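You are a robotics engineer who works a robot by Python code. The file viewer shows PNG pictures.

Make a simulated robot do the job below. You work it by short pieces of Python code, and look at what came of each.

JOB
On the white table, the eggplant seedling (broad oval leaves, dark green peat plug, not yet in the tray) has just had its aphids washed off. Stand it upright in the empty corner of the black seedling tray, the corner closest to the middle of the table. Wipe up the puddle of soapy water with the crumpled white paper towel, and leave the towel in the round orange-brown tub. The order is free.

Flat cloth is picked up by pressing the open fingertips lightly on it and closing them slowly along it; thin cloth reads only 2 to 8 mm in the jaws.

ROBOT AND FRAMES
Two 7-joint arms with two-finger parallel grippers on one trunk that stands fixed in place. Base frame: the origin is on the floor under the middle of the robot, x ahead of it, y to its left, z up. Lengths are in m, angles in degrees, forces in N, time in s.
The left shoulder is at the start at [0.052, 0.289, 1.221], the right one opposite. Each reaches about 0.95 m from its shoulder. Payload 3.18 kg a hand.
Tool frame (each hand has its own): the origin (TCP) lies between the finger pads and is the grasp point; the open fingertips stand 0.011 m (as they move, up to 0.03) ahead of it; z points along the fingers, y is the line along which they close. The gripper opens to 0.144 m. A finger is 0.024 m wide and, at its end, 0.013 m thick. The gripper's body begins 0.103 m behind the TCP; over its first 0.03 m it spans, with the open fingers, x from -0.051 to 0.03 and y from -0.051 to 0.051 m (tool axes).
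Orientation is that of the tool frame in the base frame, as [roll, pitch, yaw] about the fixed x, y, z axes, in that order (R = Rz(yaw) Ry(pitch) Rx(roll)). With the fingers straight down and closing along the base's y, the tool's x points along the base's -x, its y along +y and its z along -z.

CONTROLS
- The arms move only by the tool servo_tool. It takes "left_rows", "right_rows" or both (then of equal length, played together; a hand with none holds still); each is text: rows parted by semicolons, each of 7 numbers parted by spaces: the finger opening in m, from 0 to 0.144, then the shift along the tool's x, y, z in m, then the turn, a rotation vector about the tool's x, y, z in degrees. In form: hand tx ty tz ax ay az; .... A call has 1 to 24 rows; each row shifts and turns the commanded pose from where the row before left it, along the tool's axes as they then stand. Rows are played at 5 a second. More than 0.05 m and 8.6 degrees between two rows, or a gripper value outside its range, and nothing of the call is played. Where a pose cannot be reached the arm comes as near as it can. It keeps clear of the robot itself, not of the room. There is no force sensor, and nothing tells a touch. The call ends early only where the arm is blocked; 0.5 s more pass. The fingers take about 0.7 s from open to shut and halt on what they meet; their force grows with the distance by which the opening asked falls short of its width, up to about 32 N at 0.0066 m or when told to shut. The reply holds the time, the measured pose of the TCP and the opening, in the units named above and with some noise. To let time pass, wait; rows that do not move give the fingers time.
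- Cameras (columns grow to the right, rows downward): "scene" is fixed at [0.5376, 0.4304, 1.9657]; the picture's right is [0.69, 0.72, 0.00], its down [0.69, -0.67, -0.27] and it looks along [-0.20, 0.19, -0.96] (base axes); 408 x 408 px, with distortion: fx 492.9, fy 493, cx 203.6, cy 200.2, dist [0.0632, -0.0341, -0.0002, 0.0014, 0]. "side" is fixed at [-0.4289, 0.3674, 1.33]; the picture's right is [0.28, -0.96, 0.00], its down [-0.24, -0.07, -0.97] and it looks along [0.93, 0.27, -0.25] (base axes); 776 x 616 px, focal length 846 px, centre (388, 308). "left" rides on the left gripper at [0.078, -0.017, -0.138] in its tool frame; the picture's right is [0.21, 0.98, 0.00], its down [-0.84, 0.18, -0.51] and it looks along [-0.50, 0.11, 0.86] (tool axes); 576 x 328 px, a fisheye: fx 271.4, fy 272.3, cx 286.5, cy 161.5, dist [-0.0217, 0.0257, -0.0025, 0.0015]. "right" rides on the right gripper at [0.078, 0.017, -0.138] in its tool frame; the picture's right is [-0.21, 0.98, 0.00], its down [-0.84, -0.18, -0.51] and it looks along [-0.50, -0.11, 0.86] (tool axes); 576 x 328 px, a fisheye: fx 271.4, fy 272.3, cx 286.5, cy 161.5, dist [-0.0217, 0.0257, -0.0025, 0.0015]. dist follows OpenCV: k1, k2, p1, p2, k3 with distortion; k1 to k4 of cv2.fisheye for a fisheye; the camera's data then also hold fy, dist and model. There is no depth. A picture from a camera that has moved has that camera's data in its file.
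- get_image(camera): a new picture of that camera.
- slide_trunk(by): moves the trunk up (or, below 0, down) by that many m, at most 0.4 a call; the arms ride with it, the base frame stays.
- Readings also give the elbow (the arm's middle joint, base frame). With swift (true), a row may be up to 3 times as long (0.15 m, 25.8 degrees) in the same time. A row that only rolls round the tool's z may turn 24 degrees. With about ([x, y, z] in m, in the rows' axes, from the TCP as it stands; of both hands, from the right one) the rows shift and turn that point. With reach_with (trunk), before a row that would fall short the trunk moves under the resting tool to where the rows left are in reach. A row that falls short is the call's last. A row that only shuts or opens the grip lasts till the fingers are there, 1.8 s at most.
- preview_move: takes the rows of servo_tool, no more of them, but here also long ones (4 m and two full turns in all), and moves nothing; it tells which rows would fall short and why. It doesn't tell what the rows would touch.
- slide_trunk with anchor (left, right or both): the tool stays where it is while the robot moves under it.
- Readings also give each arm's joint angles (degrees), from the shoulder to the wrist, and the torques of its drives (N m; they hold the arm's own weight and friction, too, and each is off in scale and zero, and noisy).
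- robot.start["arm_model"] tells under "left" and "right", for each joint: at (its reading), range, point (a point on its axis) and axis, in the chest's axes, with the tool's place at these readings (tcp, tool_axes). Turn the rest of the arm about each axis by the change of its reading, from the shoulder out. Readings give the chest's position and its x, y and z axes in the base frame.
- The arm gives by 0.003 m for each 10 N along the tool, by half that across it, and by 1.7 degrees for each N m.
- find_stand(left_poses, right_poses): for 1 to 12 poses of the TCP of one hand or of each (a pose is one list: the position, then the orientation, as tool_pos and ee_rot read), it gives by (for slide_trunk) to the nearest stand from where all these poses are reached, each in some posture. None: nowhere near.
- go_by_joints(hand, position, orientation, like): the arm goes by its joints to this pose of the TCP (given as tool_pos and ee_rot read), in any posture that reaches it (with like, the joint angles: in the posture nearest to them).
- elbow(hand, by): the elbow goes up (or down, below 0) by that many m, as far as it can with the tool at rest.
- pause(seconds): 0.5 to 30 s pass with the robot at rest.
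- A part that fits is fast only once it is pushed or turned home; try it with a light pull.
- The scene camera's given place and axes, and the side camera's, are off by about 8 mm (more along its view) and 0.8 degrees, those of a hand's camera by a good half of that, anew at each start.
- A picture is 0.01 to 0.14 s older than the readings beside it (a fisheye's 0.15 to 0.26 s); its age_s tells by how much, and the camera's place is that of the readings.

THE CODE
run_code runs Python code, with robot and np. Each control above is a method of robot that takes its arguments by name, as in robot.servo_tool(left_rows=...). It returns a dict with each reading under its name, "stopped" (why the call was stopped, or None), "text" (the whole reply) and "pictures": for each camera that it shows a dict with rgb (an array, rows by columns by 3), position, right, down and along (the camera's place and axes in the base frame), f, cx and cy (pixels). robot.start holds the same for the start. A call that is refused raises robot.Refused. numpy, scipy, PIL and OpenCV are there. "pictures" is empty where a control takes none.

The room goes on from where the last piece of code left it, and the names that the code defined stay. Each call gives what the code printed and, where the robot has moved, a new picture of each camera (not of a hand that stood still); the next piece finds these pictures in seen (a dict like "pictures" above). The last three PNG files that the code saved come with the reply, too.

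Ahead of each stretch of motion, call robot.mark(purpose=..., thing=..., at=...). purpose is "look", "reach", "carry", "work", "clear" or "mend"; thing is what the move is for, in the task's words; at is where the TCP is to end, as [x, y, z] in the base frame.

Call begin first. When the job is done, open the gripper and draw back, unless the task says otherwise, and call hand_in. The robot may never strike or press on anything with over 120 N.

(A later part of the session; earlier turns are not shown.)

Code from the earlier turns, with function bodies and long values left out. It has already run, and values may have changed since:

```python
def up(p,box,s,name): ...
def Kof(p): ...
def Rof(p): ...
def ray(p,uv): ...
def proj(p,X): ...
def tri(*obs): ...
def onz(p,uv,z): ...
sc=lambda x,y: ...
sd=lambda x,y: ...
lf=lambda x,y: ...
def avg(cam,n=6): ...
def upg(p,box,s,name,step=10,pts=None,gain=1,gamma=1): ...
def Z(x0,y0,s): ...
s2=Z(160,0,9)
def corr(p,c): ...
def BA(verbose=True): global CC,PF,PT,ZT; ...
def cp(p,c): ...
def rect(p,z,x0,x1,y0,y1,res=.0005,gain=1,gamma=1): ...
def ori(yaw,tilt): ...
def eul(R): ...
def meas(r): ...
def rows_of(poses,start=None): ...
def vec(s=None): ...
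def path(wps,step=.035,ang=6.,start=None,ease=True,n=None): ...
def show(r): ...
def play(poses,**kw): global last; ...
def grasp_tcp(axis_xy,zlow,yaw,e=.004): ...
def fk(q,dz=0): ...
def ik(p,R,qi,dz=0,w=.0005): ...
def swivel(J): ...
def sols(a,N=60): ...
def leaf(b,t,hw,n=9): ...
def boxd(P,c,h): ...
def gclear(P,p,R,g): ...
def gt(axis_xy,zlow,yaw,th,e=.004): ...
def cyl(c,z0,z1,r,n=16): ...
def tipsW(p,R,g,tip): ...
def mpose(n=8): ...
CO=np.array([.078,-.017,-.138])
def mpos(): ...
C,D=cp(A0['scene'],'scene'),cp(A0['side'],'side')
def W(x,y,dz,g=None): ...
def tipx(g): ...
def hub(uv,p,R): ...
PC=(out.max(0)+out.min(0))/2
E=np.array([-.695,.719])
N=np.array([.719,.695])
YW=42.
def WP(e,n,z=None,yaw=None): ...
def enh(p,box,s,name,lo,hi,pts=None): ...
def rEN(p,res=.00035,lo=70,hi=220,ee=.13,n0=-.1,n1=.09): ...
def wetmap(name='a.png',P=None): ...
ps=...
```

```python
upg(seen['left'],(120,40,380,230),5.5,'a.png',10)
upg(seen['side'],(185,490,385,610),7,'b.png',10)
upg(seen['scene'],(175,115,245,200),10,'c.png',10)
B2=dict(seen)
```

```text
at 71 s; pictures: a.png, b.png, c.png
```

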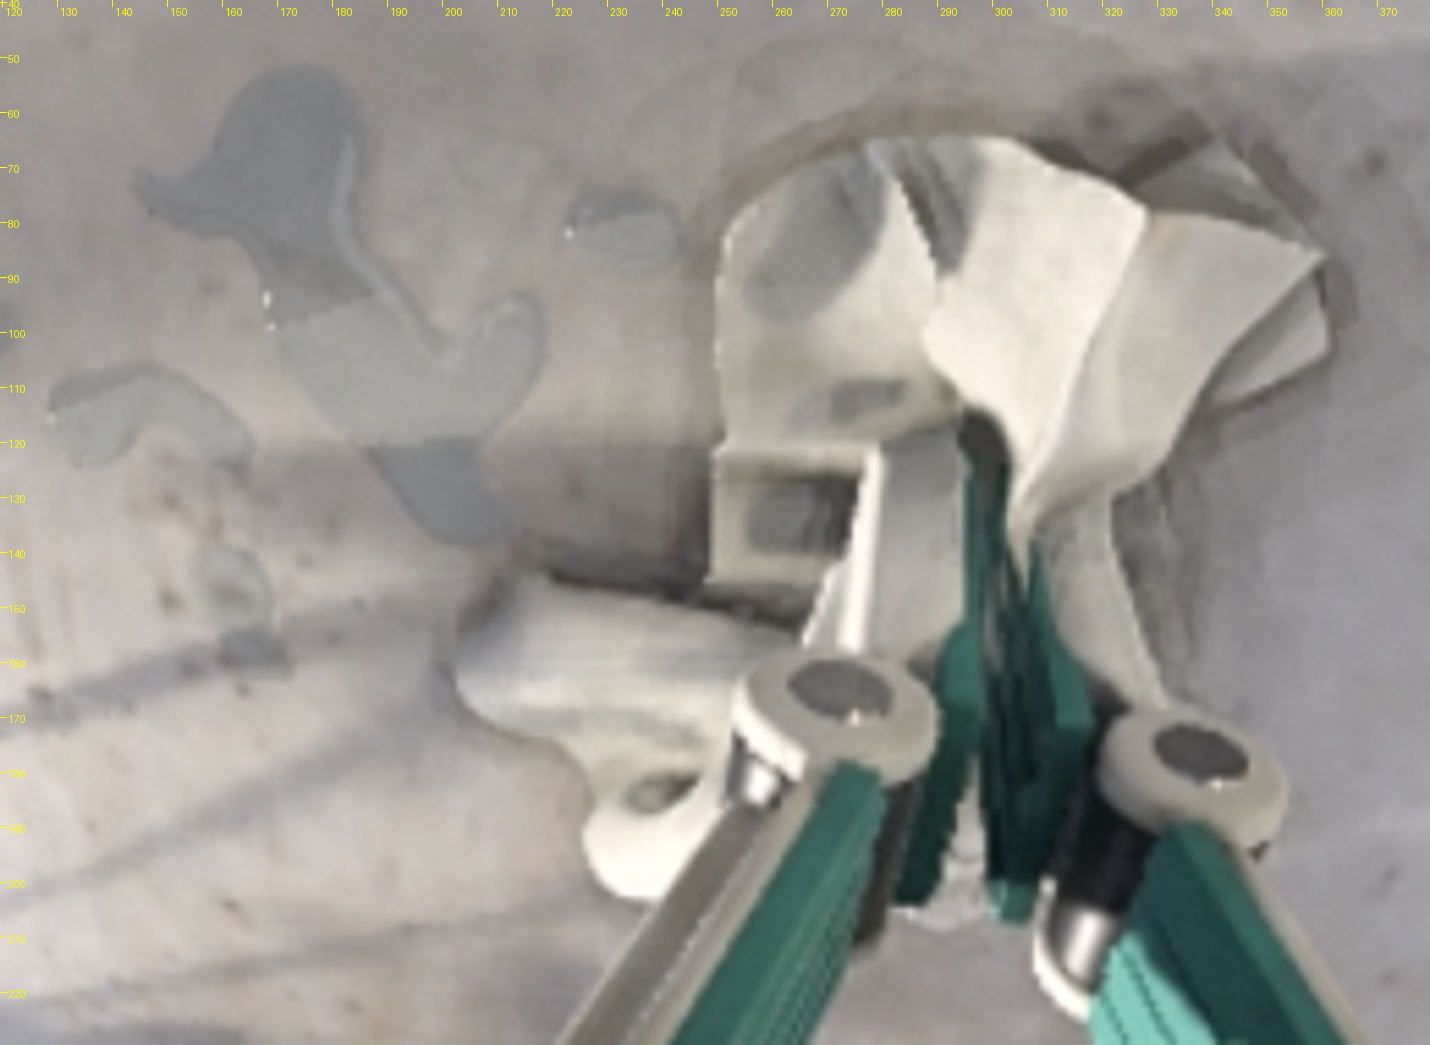

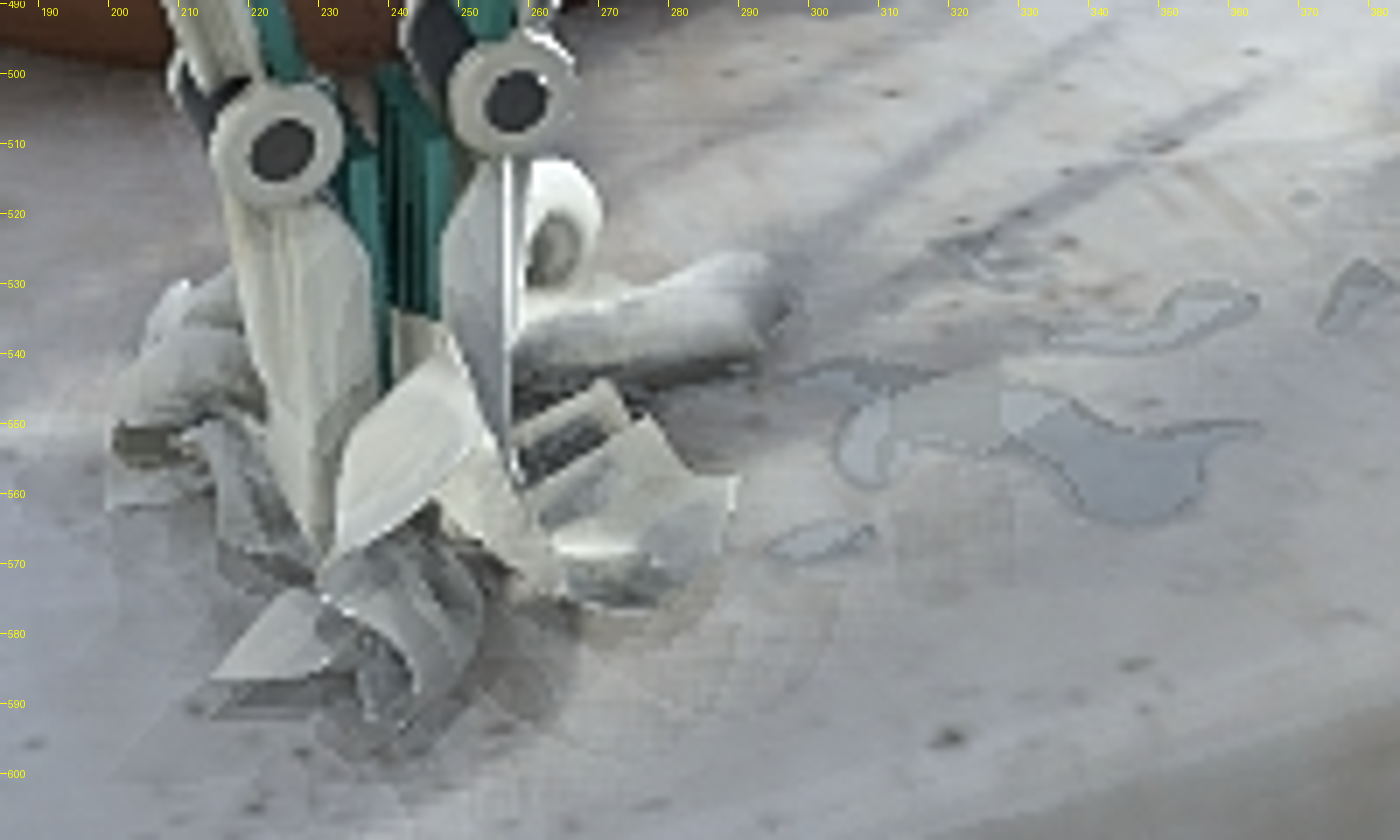

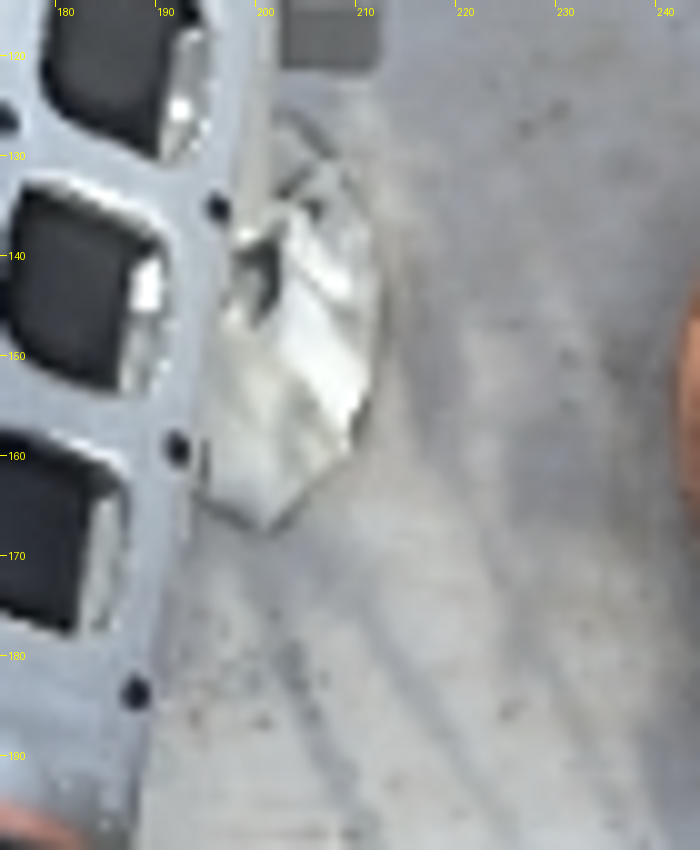

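```python
r=robot.pause(seconds=10);print(r['time_s'])
B3={c:robot.get_image(camera=c)['pictures'][c] for c in('left','side')}
upg(B3['left'],(120,40,380,230),5.5,'a.png',10)
upg(B3['side'],(185,490,385,610),7,'b.png',10)
```

```text
81.2
at 81 s; pictures: scene, side, a.png, b.png
```

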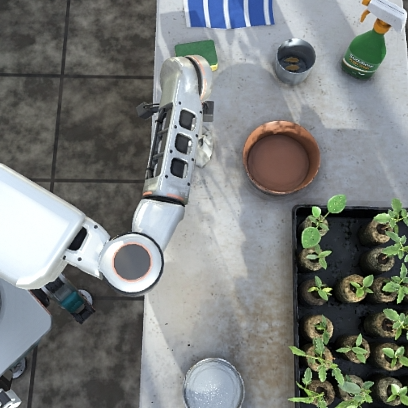

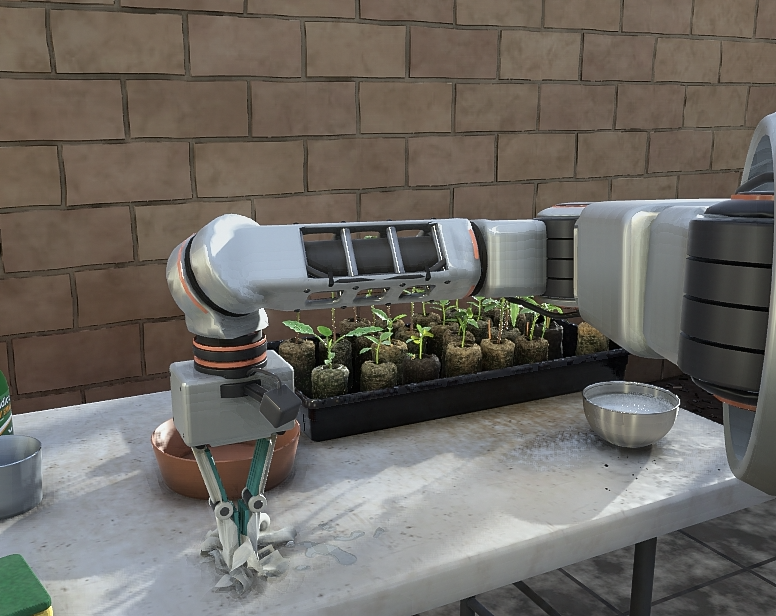

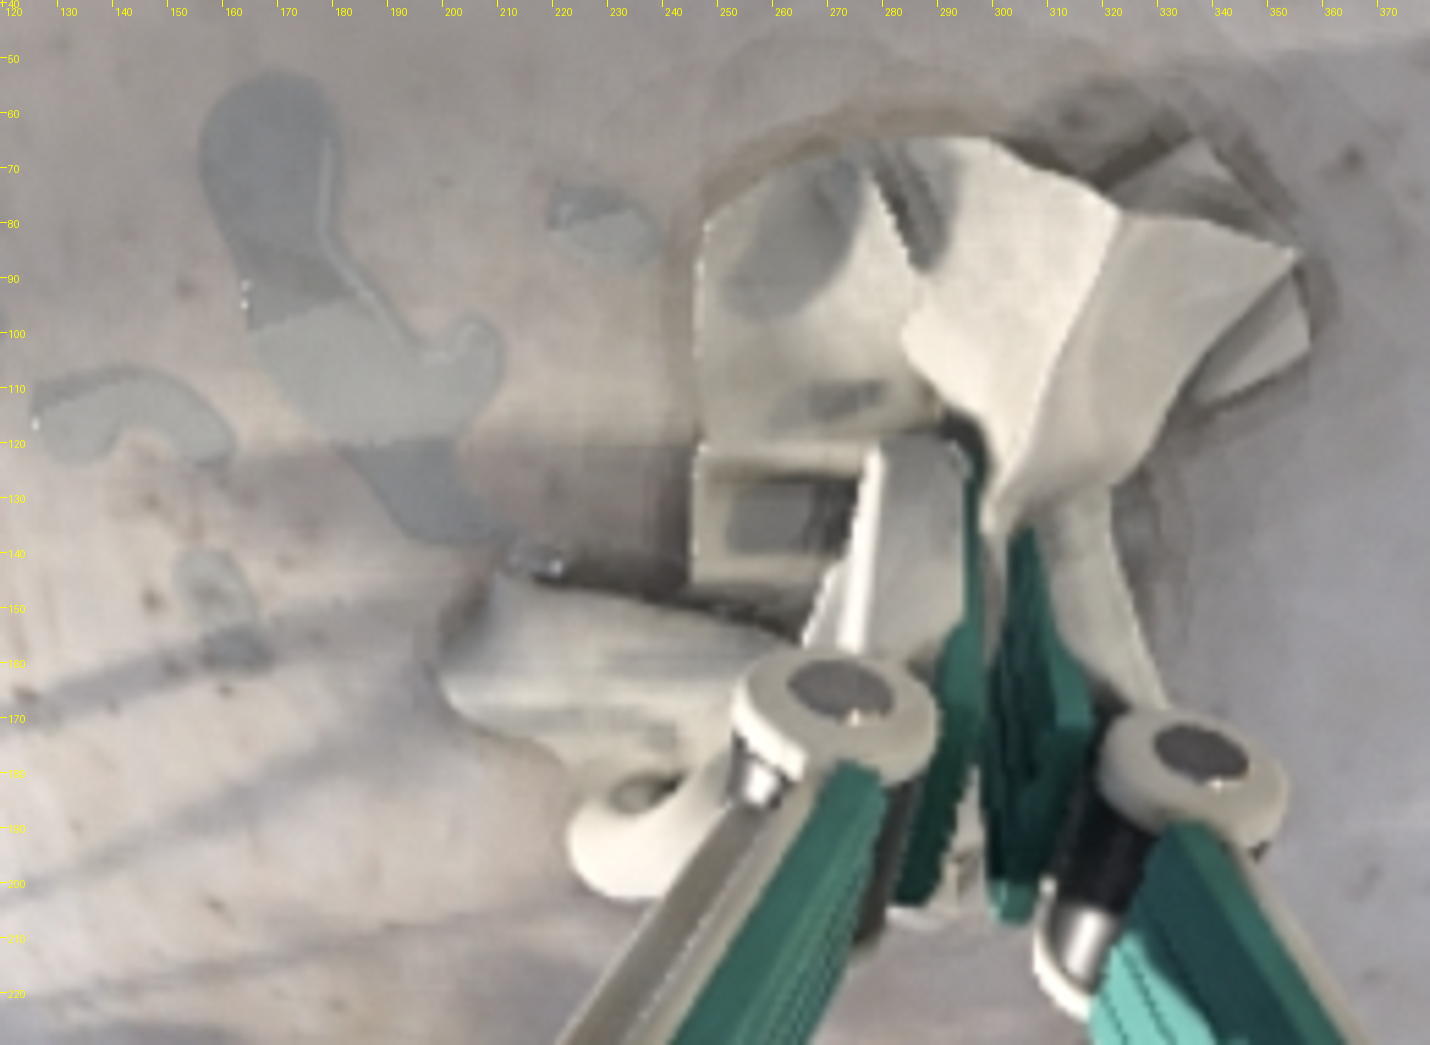

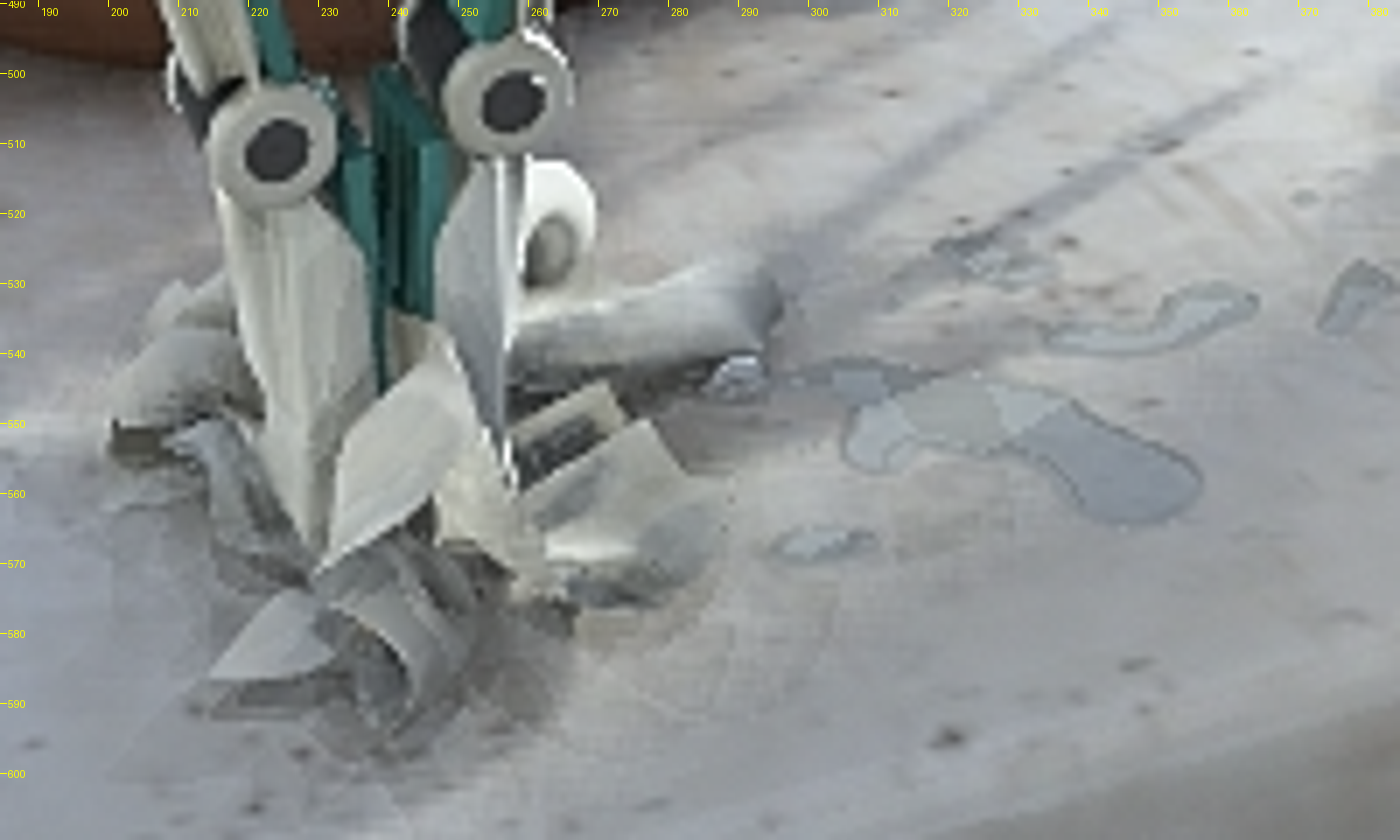

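```python
def TP(e,n,h,yaw,tilt):
    R=ori(yaw,tilt);tip=np.r_[PC+e*E+n*N,ZT+h+.012*abs(np.sin(np.radians(tilt)))]
    return np.r_[tip-.0237*R[:,2],yaw,tilt,0.]
a=path([TP(.07,-.025,.018,YW,-12),TP(.03,-.066,.025,YW,-36),TP(.012,-.073,.012,YW,-42),TP(.012,-.07,.003,YW,-42)],step=.02,ang=6.5)
st=dict(p=a[-1][:3],yaw=YW,tilt=-42,g=0)
b=path([TP(.012,-.035,.0025,YW,-42),TP(.008,.002,.0025,YW,-42)],start=st,step=.006,ease=False)
print(len(a),len(b))
print(robot.preview_move(left_rows=rows_of(list(a)+list(b)))['text'])
```

```text
10 13
every row is in reach
at 81 s; pictures: scene, side
```

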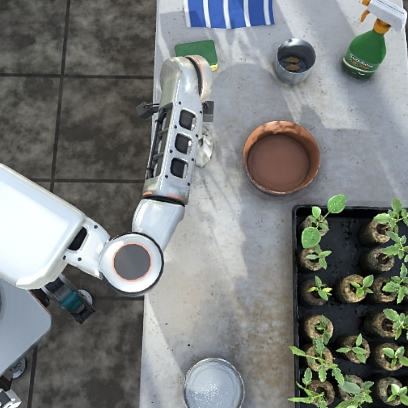

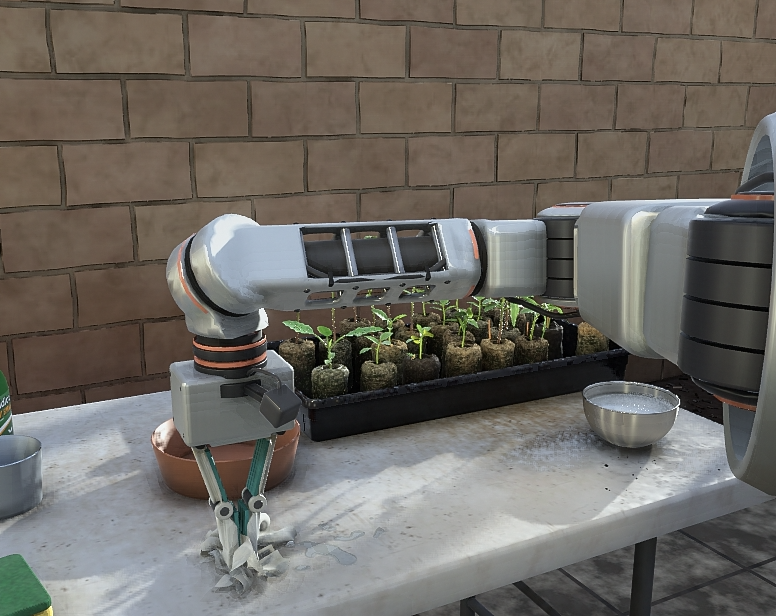

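```python
robot.mark(purpose='work',thing='puddle of soapy water',at=[float(v) for v in b[-1][:3]])
r=play(list(a)+list(b))
```

```text
{'stopped': None, 'time_s': 86.3, 'left_tool_pos': [0.2867, 0.6611, 0.9328], 'left_ee_rot': [-179.6, -42.1, -138.1], 'left_finger_gap': 0.0025, 'left_joint angles': [86.6, 20.5, 103.2, 69.2, 7.8, 135.1, 80.3], 'left_joint torques': [16.31, 0.96, -8.72, -2.06, -0.31, 0.04, 0.17], 'left_elbow': [0.3813, 0.4454, 1.189], 'chest position': [0.0309, 0.0001, 1.2216]}
err mm [-1.   1.5  0.8] deg [-0.29 -0.12  0.17]
at 86 s; pictures: scene, left, side
```

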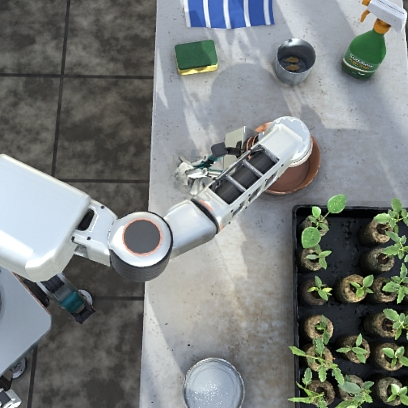

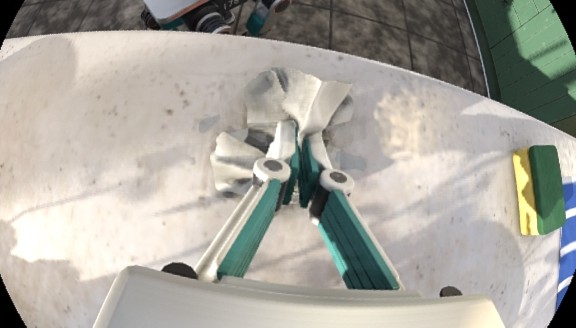

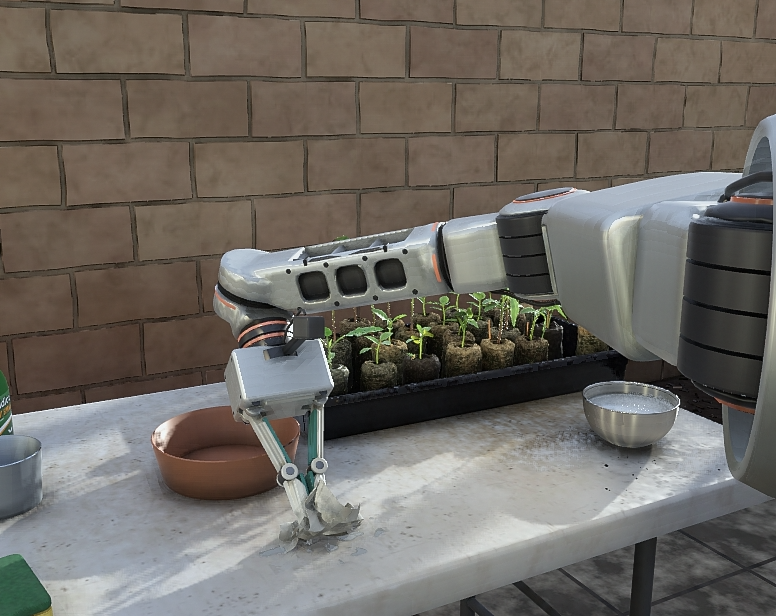

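```python
wetmap()
upg(seen['side'],(220,450,430,600),6.5,'b.png',10)
upg(seen['left'],(150,20,450,260),4.5,'c.png',10)
```

```text
at 86 s; pictures: a.png, b.png, c.png
```

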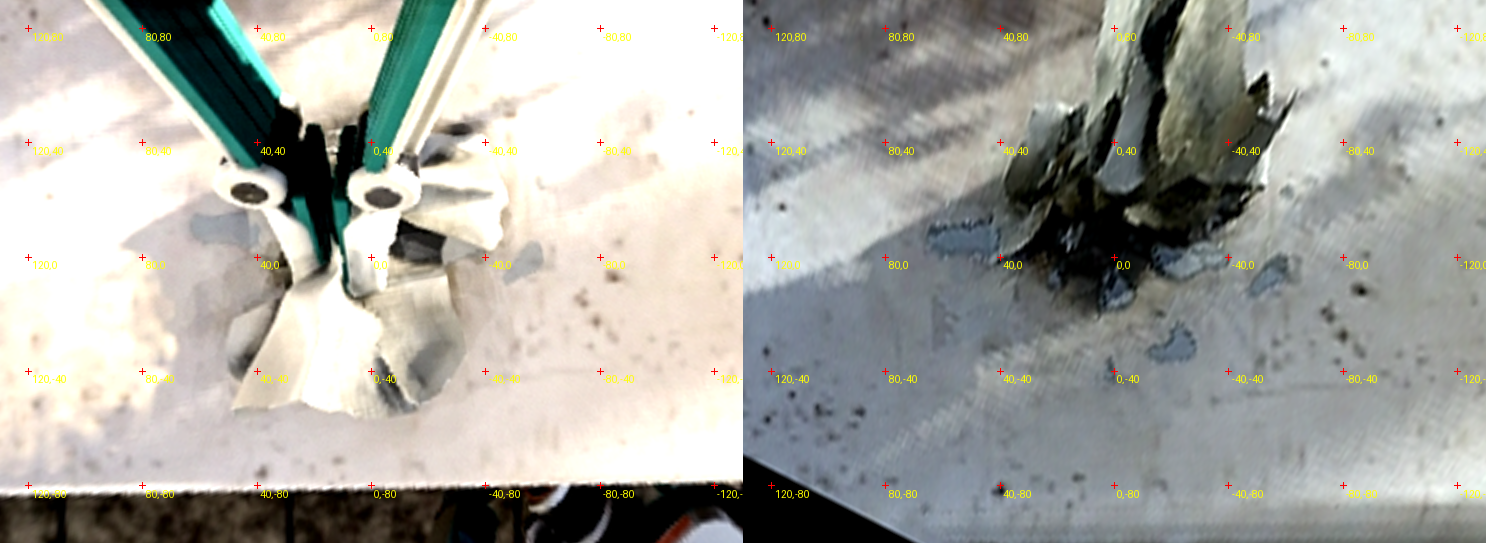

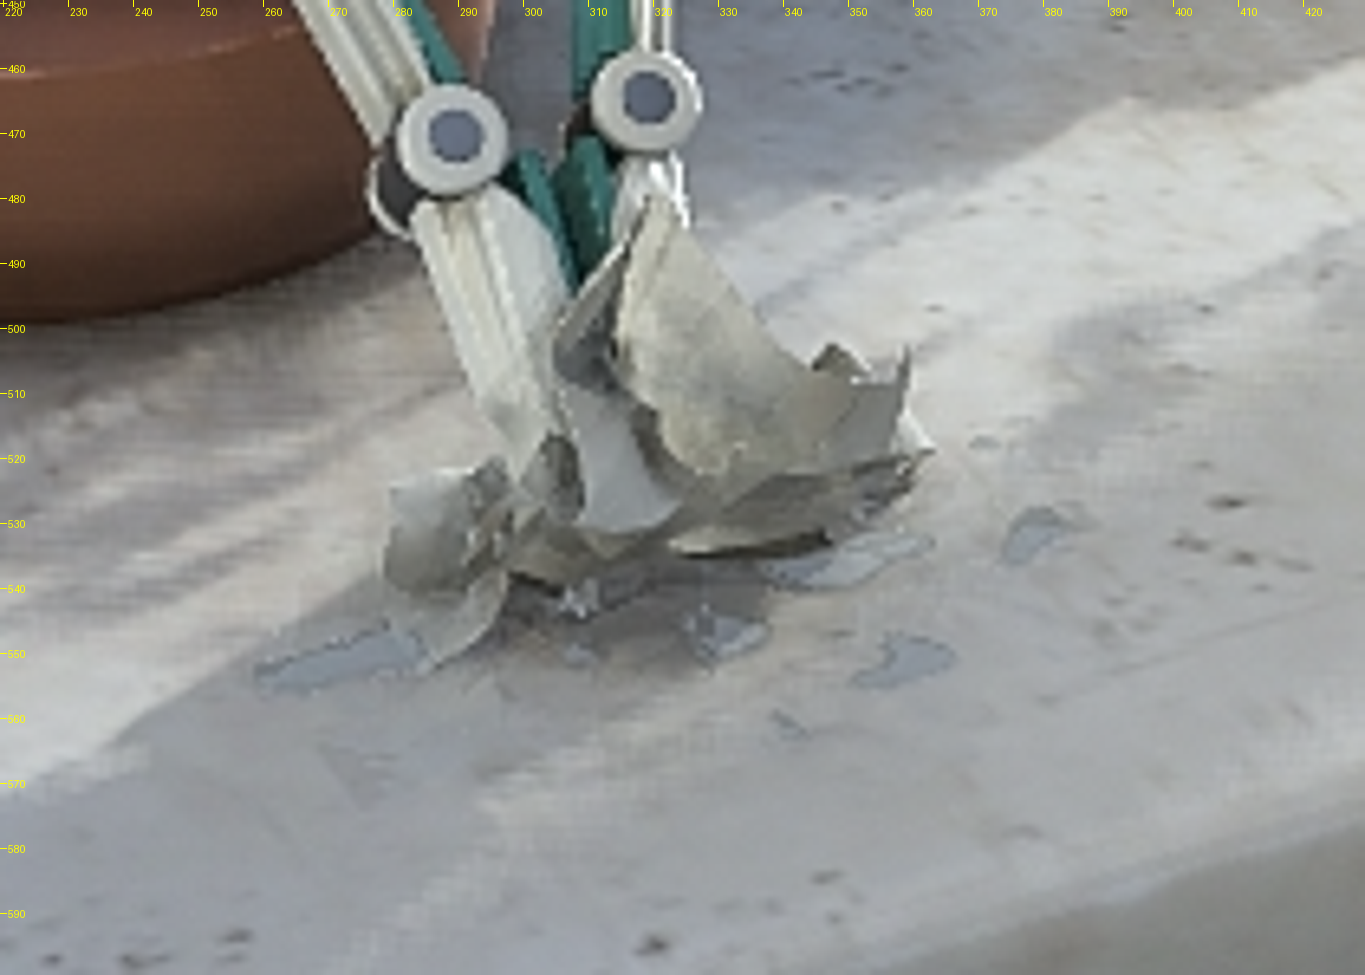

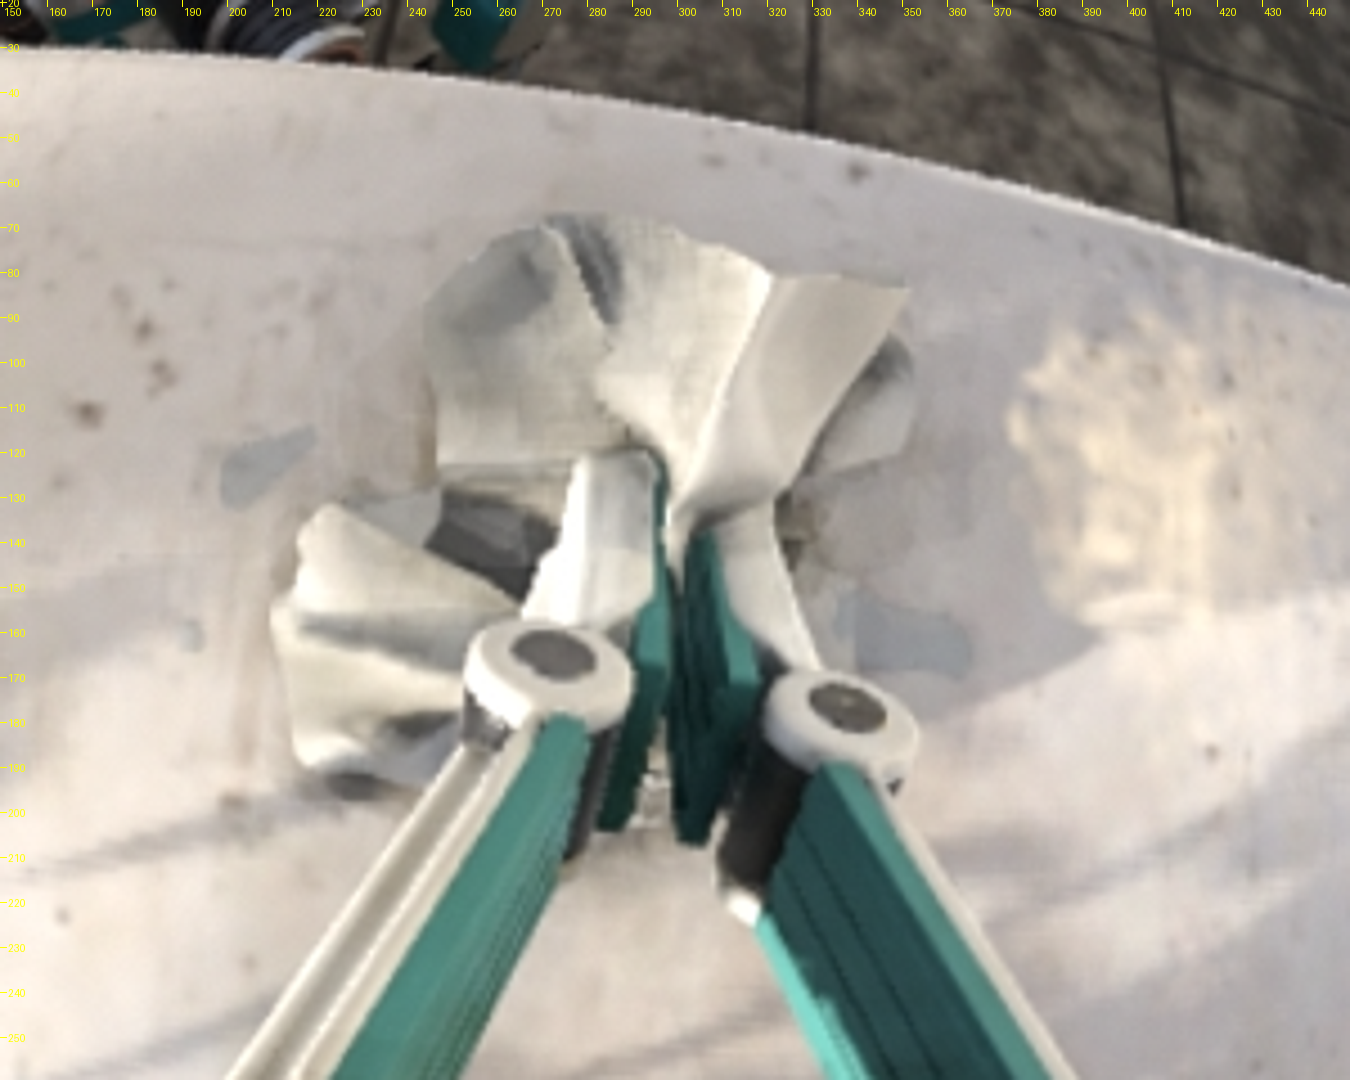

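```python
h=.0025
a=path([TP(.03,-.006,h,YW,-42),TP(.05,-.02,h,YW,-42),TP(.025,-.046,h,YW,-42),TP(-.003,-.06,h,YW,-42),TP(-.03,-.045,h,YW,-42),TP(-.04,-.025,h,YW,-42),TP(-.025,-.008,h,YW,-42)],n=24,ease=False)
st=dict(p=a[-1][:3],yaw=YW,tilt=-42,g=0)
b=path([TP(-.005,.002,h,YW,-42),TP(.004,.012,.02,YW,-38),TP(.012,.035,.06,YW,-28)],start=st,step=.014)
print(np.linalg.norm(np.diff(a[:,:3],axis=0),axis=1).mean(),len(b))
t=robot.preview_move(left_rows=rows_of(list(a[::2])+list(b)))['text'];print(t)
if 'every row' in t:
    robot.mark(purpose='work',thing='puddle of soapy water',at=[float(v) for v in b[-1][:3]])
    r=play(a);r=play(b)
```

```text
0.00801427972161006 9
every row is in reach
{'stopped': None, 'time_s': 91.5, 'left_tool_pos': [0.3042, 0.6275, 0.9323], 'left_ee_rot': [-179.8, -42.1, -138.0], 'left_finger_gap': 0.0025, 'left_joint angles': [87.0, 15.2, 103.2, 73.8, 8.9, 134.9, 81.2], 'left_joint torques': [16.67, 1.51, -9.24, -2.48, -0.27, -0.16, 0.08], 'left_elbow': [0.3954, 0.414, 1.1919], 'chest position': [0.0321, 0.0003, 1.2219]}
err mm [ 0.7 -1.4  0.3] deg [-0.18 -0.03  0.13]
{'stopped': None, 'time_s': 93.8, 'left_tool_pos': [0.3056, 0.6821, 0.99], 'left_ee_rot': [179.9, -28.1, -138.1], 'left_finger_gap': 0.0025, 'left_joint angles': [92.9, 17.0, 94.0, 77.9, 17.9, 129.0, 79.1], 'left_joint torques': [16.45, -1.14, -9.96, -2.12, -0.34, -0.1, 0.1], 'left_elbow': [0.3913, 0.4236, 1.2331], 'chest position': [0.0316, 0.0004, 1.2234]}
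err mm [ 0.5 -0.1 -0.4] deg [-0.    0.13 -0.15]
at 94 s; pictures: scene, left, side
```

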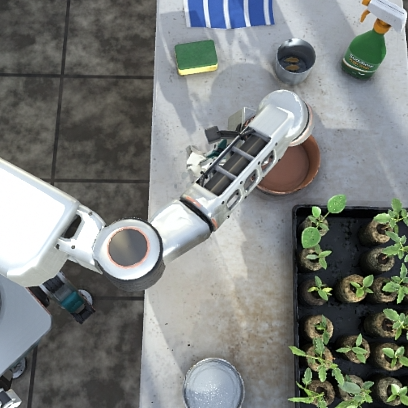

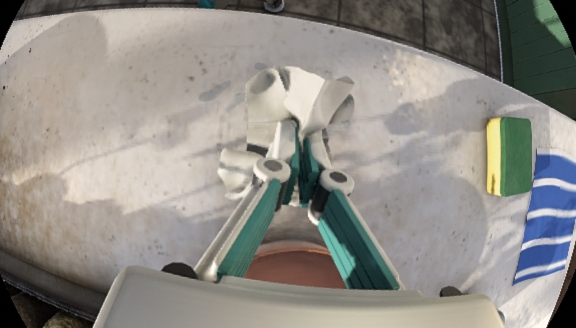

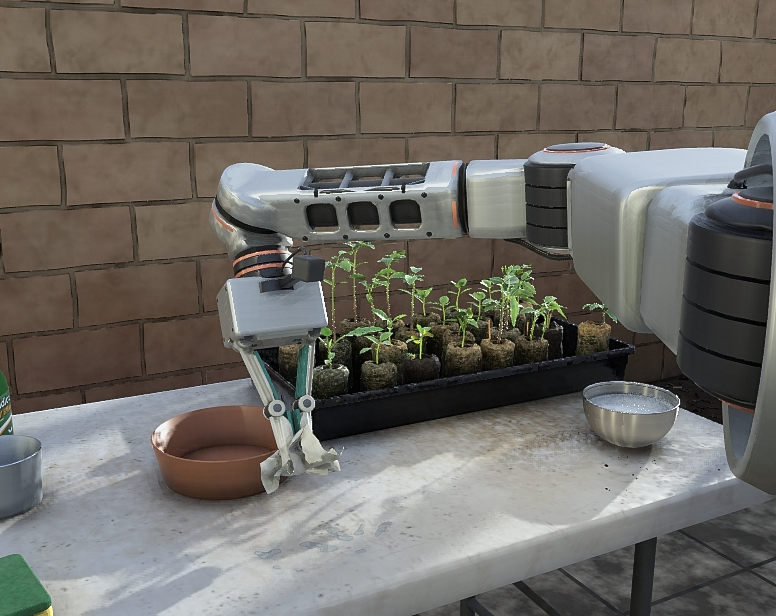

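```python
wetmap()
upg(seen['side'],(220,430,430,600),6.5,'b.png',10)
```

```text
at 94 s; pictures: a.png, b.png
```

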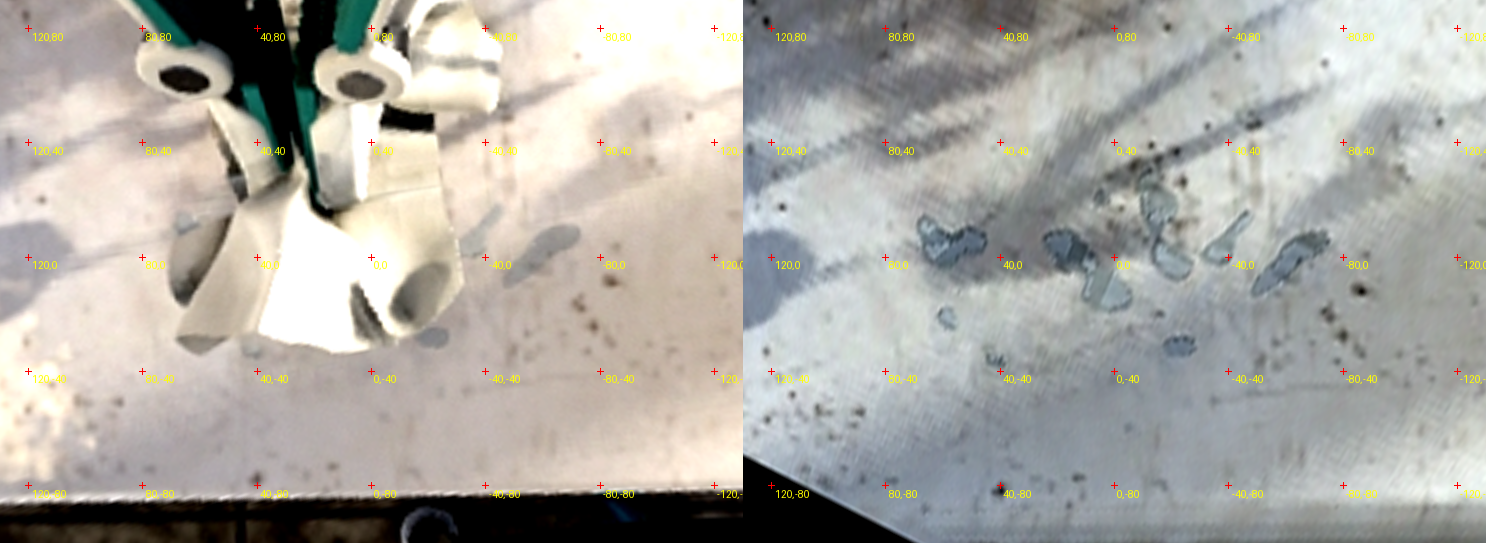

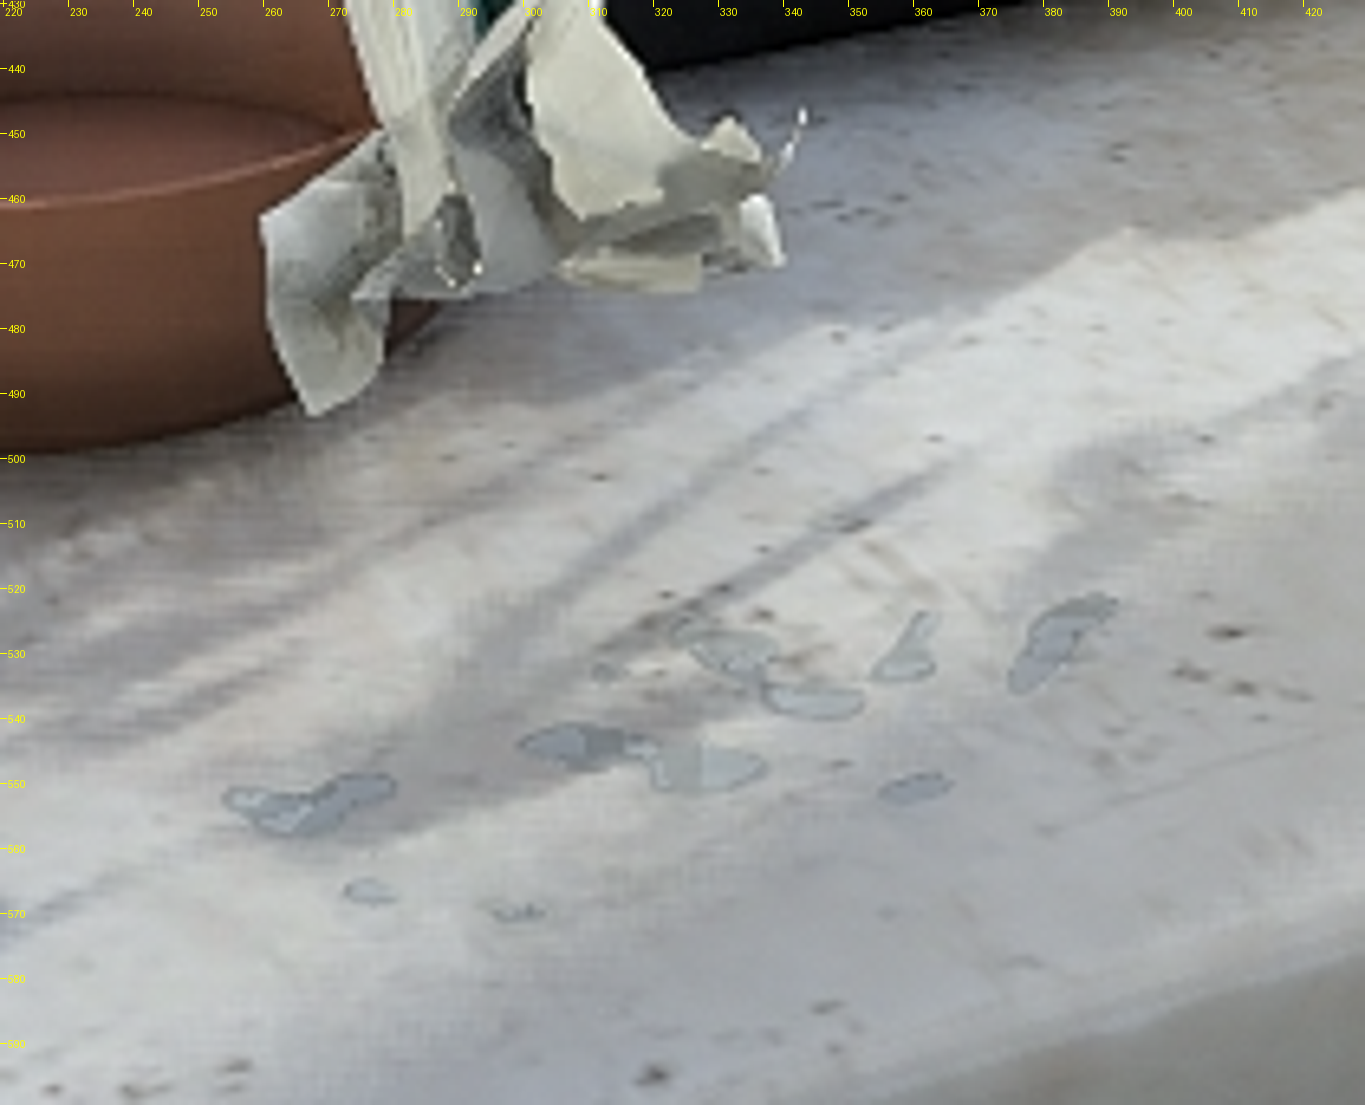

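```python
for y2,t2 in[(-10,50),(-20,50),(-30,50),(-46,48)]:
    ps=[TP(-.03,.03,.07,(YW+y2)/2,8),TP(-.095,.016,.04,y2,t2-6),TP(-.105,.014,.003,y2,t2),TP(-.03,.014,.003,y2,t2),TP(.05,.012,.003,y2,t2),TP(.03,-.02,.003,y2,t2),TP(-.05,-.02,.003,y2,t2),TP(-.02,.03,.08,y2,t2-20),[.399,.806,1.02,y2,0,0]]
    print(y2,t2,robot.preview_move(left_rows=rows_of(ps))['text'])
    for q in(ps[2],ps[4]): print('  cam',(q[:3]+ori(y2,t2)@CO).round(3))
print([onz(C,s2(*q),.932) for q in[(165,628),(520,575),(480,365),(135,412)]])
```

```text
-10 50 every row is in reach
  cam [0.189 0.59  0.96 ]
  cam [0.08 0.7  0.96]
-20 50 every row is in reach
  cam [0.194 0.62  0.96 ]
  cam [0.085 0.73  0.96 ]
-30 50 every row is in reach
  cam [0.204 0.648 0.96 ]
  cam [0.095 0.758 0.96 ]
-46 48 every row is in reach
  cam [0.231 0.688 0.966]
  cam [0.122 0.798 0.966]
[array([0.0791, 0.7968, 0.932 ]), array([0.1319, 0.8735, 0.932 ]), array([0.081 , 0.9085, 0.932 ]), array([0.0282, 0.8339, 0.932 ])]
at 94 s; pictures: scene, side
```

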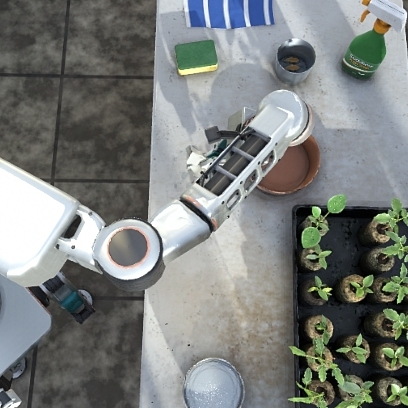

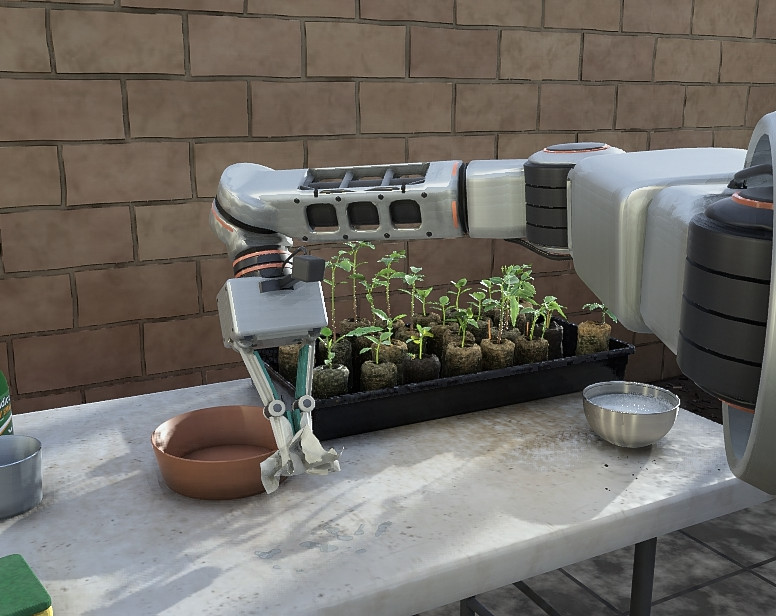

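```python
Y2,T2=-20.,50.
a=path([TP(-.04,.028,.062,11,10),TP(-.092,.018,.036,Y2+3,T2-6),TP(-.103,.015,.014,Y2,T2),TP(-.10,.015,.003,Y2,T2)],step=.02,ang=7)
st=dict(p=a[-1][:3],yaw=Y2,tilt=T2,g=0)
b=path([TP(-.04,.017,.0025,Y2,T2),TP(0,.011,.0025,Y2,T2),TP(.048,.012,.0025,Y2,T2)],start=st,n=24,ease=False)
print(len(a))
t=robot.preview_move(left_rows=rows_of(list(a)+list(b[7::8])))['text'];print(t)
if 'every row' in t:
    robot.mark(purpose='work',thing='puddle of soapy water',at=[float(v) for v in b[-1][:3]])
    r=play(a);r=play(b)
```

```text
18
every row is in reach
{'stopped': None, 'time_s': 97.8, 'left_tool_pos': [0.343, 0.5864, 0.9312], 'left_ee_rot': [-180.0, 49.9, 160.1], 'left_finger_gap': 0.0019, 'left_joint angles': [118.4, 30.6, 119.1, 120.9, 65.3, 109.4, -24.9], 'left_joint torques': [9.82, -6.59, -4.95, -2.48, 0.28, 0.65, 0.16], 'left_elbow': [0.3216, 0.4977, 1.3444], 'chest position': [0.0322, 0.001, 1.2199]}
err mm [-0.3 -0.1 -0.1] deg [0.03 0.09 0.1 ]
{'stopped': None, 'time_s': 103.0, 'left_tool_pos': [0.2387, 0.6922, 0.9304], 'left_ee_rot': [-180.0, 49.7, 160.2], 'left_finger_gap': 0.0022, 'left_joint angles': [122.1, 50.0, 107.8, 102.9, 49.4, 115.4, -26.5], 'left_joint torques': [5.91, -10.46, -6.7, -4.07, 0.3, 0.74, 0.13], 'left_elbow': [0.2374, 0.586, 1.3195], 'chest position': [0.0323, 0.0009, 1.2199]}
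err mm [ 0.4  1.3 -0.4] deg [0.1  0.28 0.2 ]
at 103 s; pictures: scene, left, side
```

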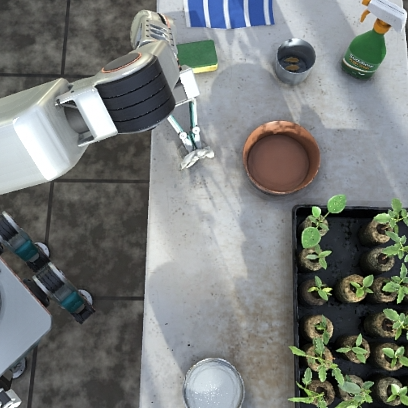

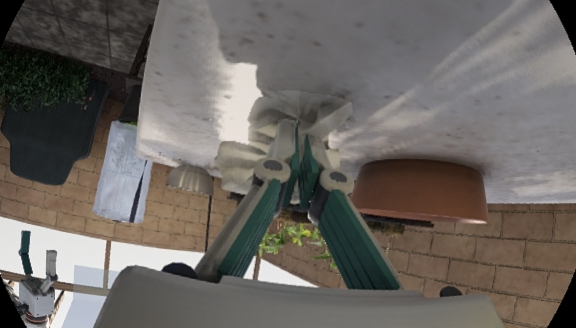

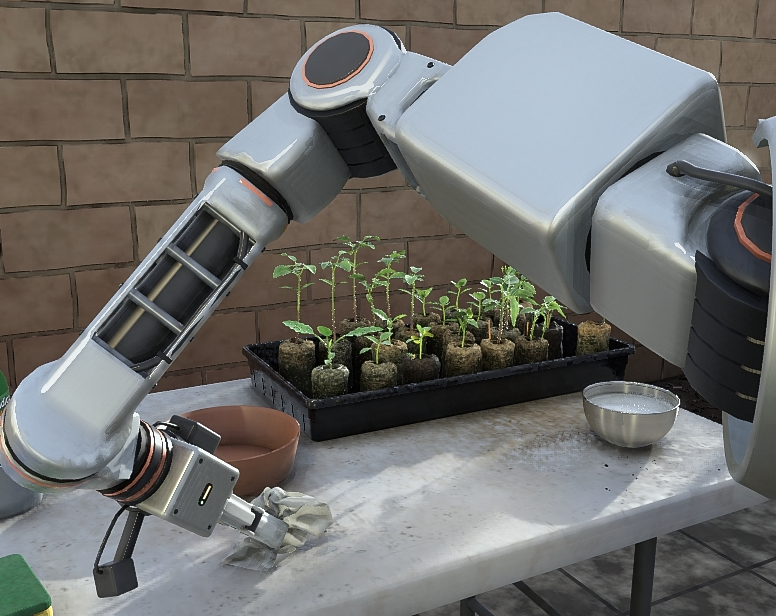

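```python
wetmap()
upg(seen['side'],(220,450,430,600),6.5,'b.png',10)
upg(seen['left'],(150,20,450,260),4.5,'c.png',10)
```

```text
at 103 s; pictures: a.png, b.png, c.png
```

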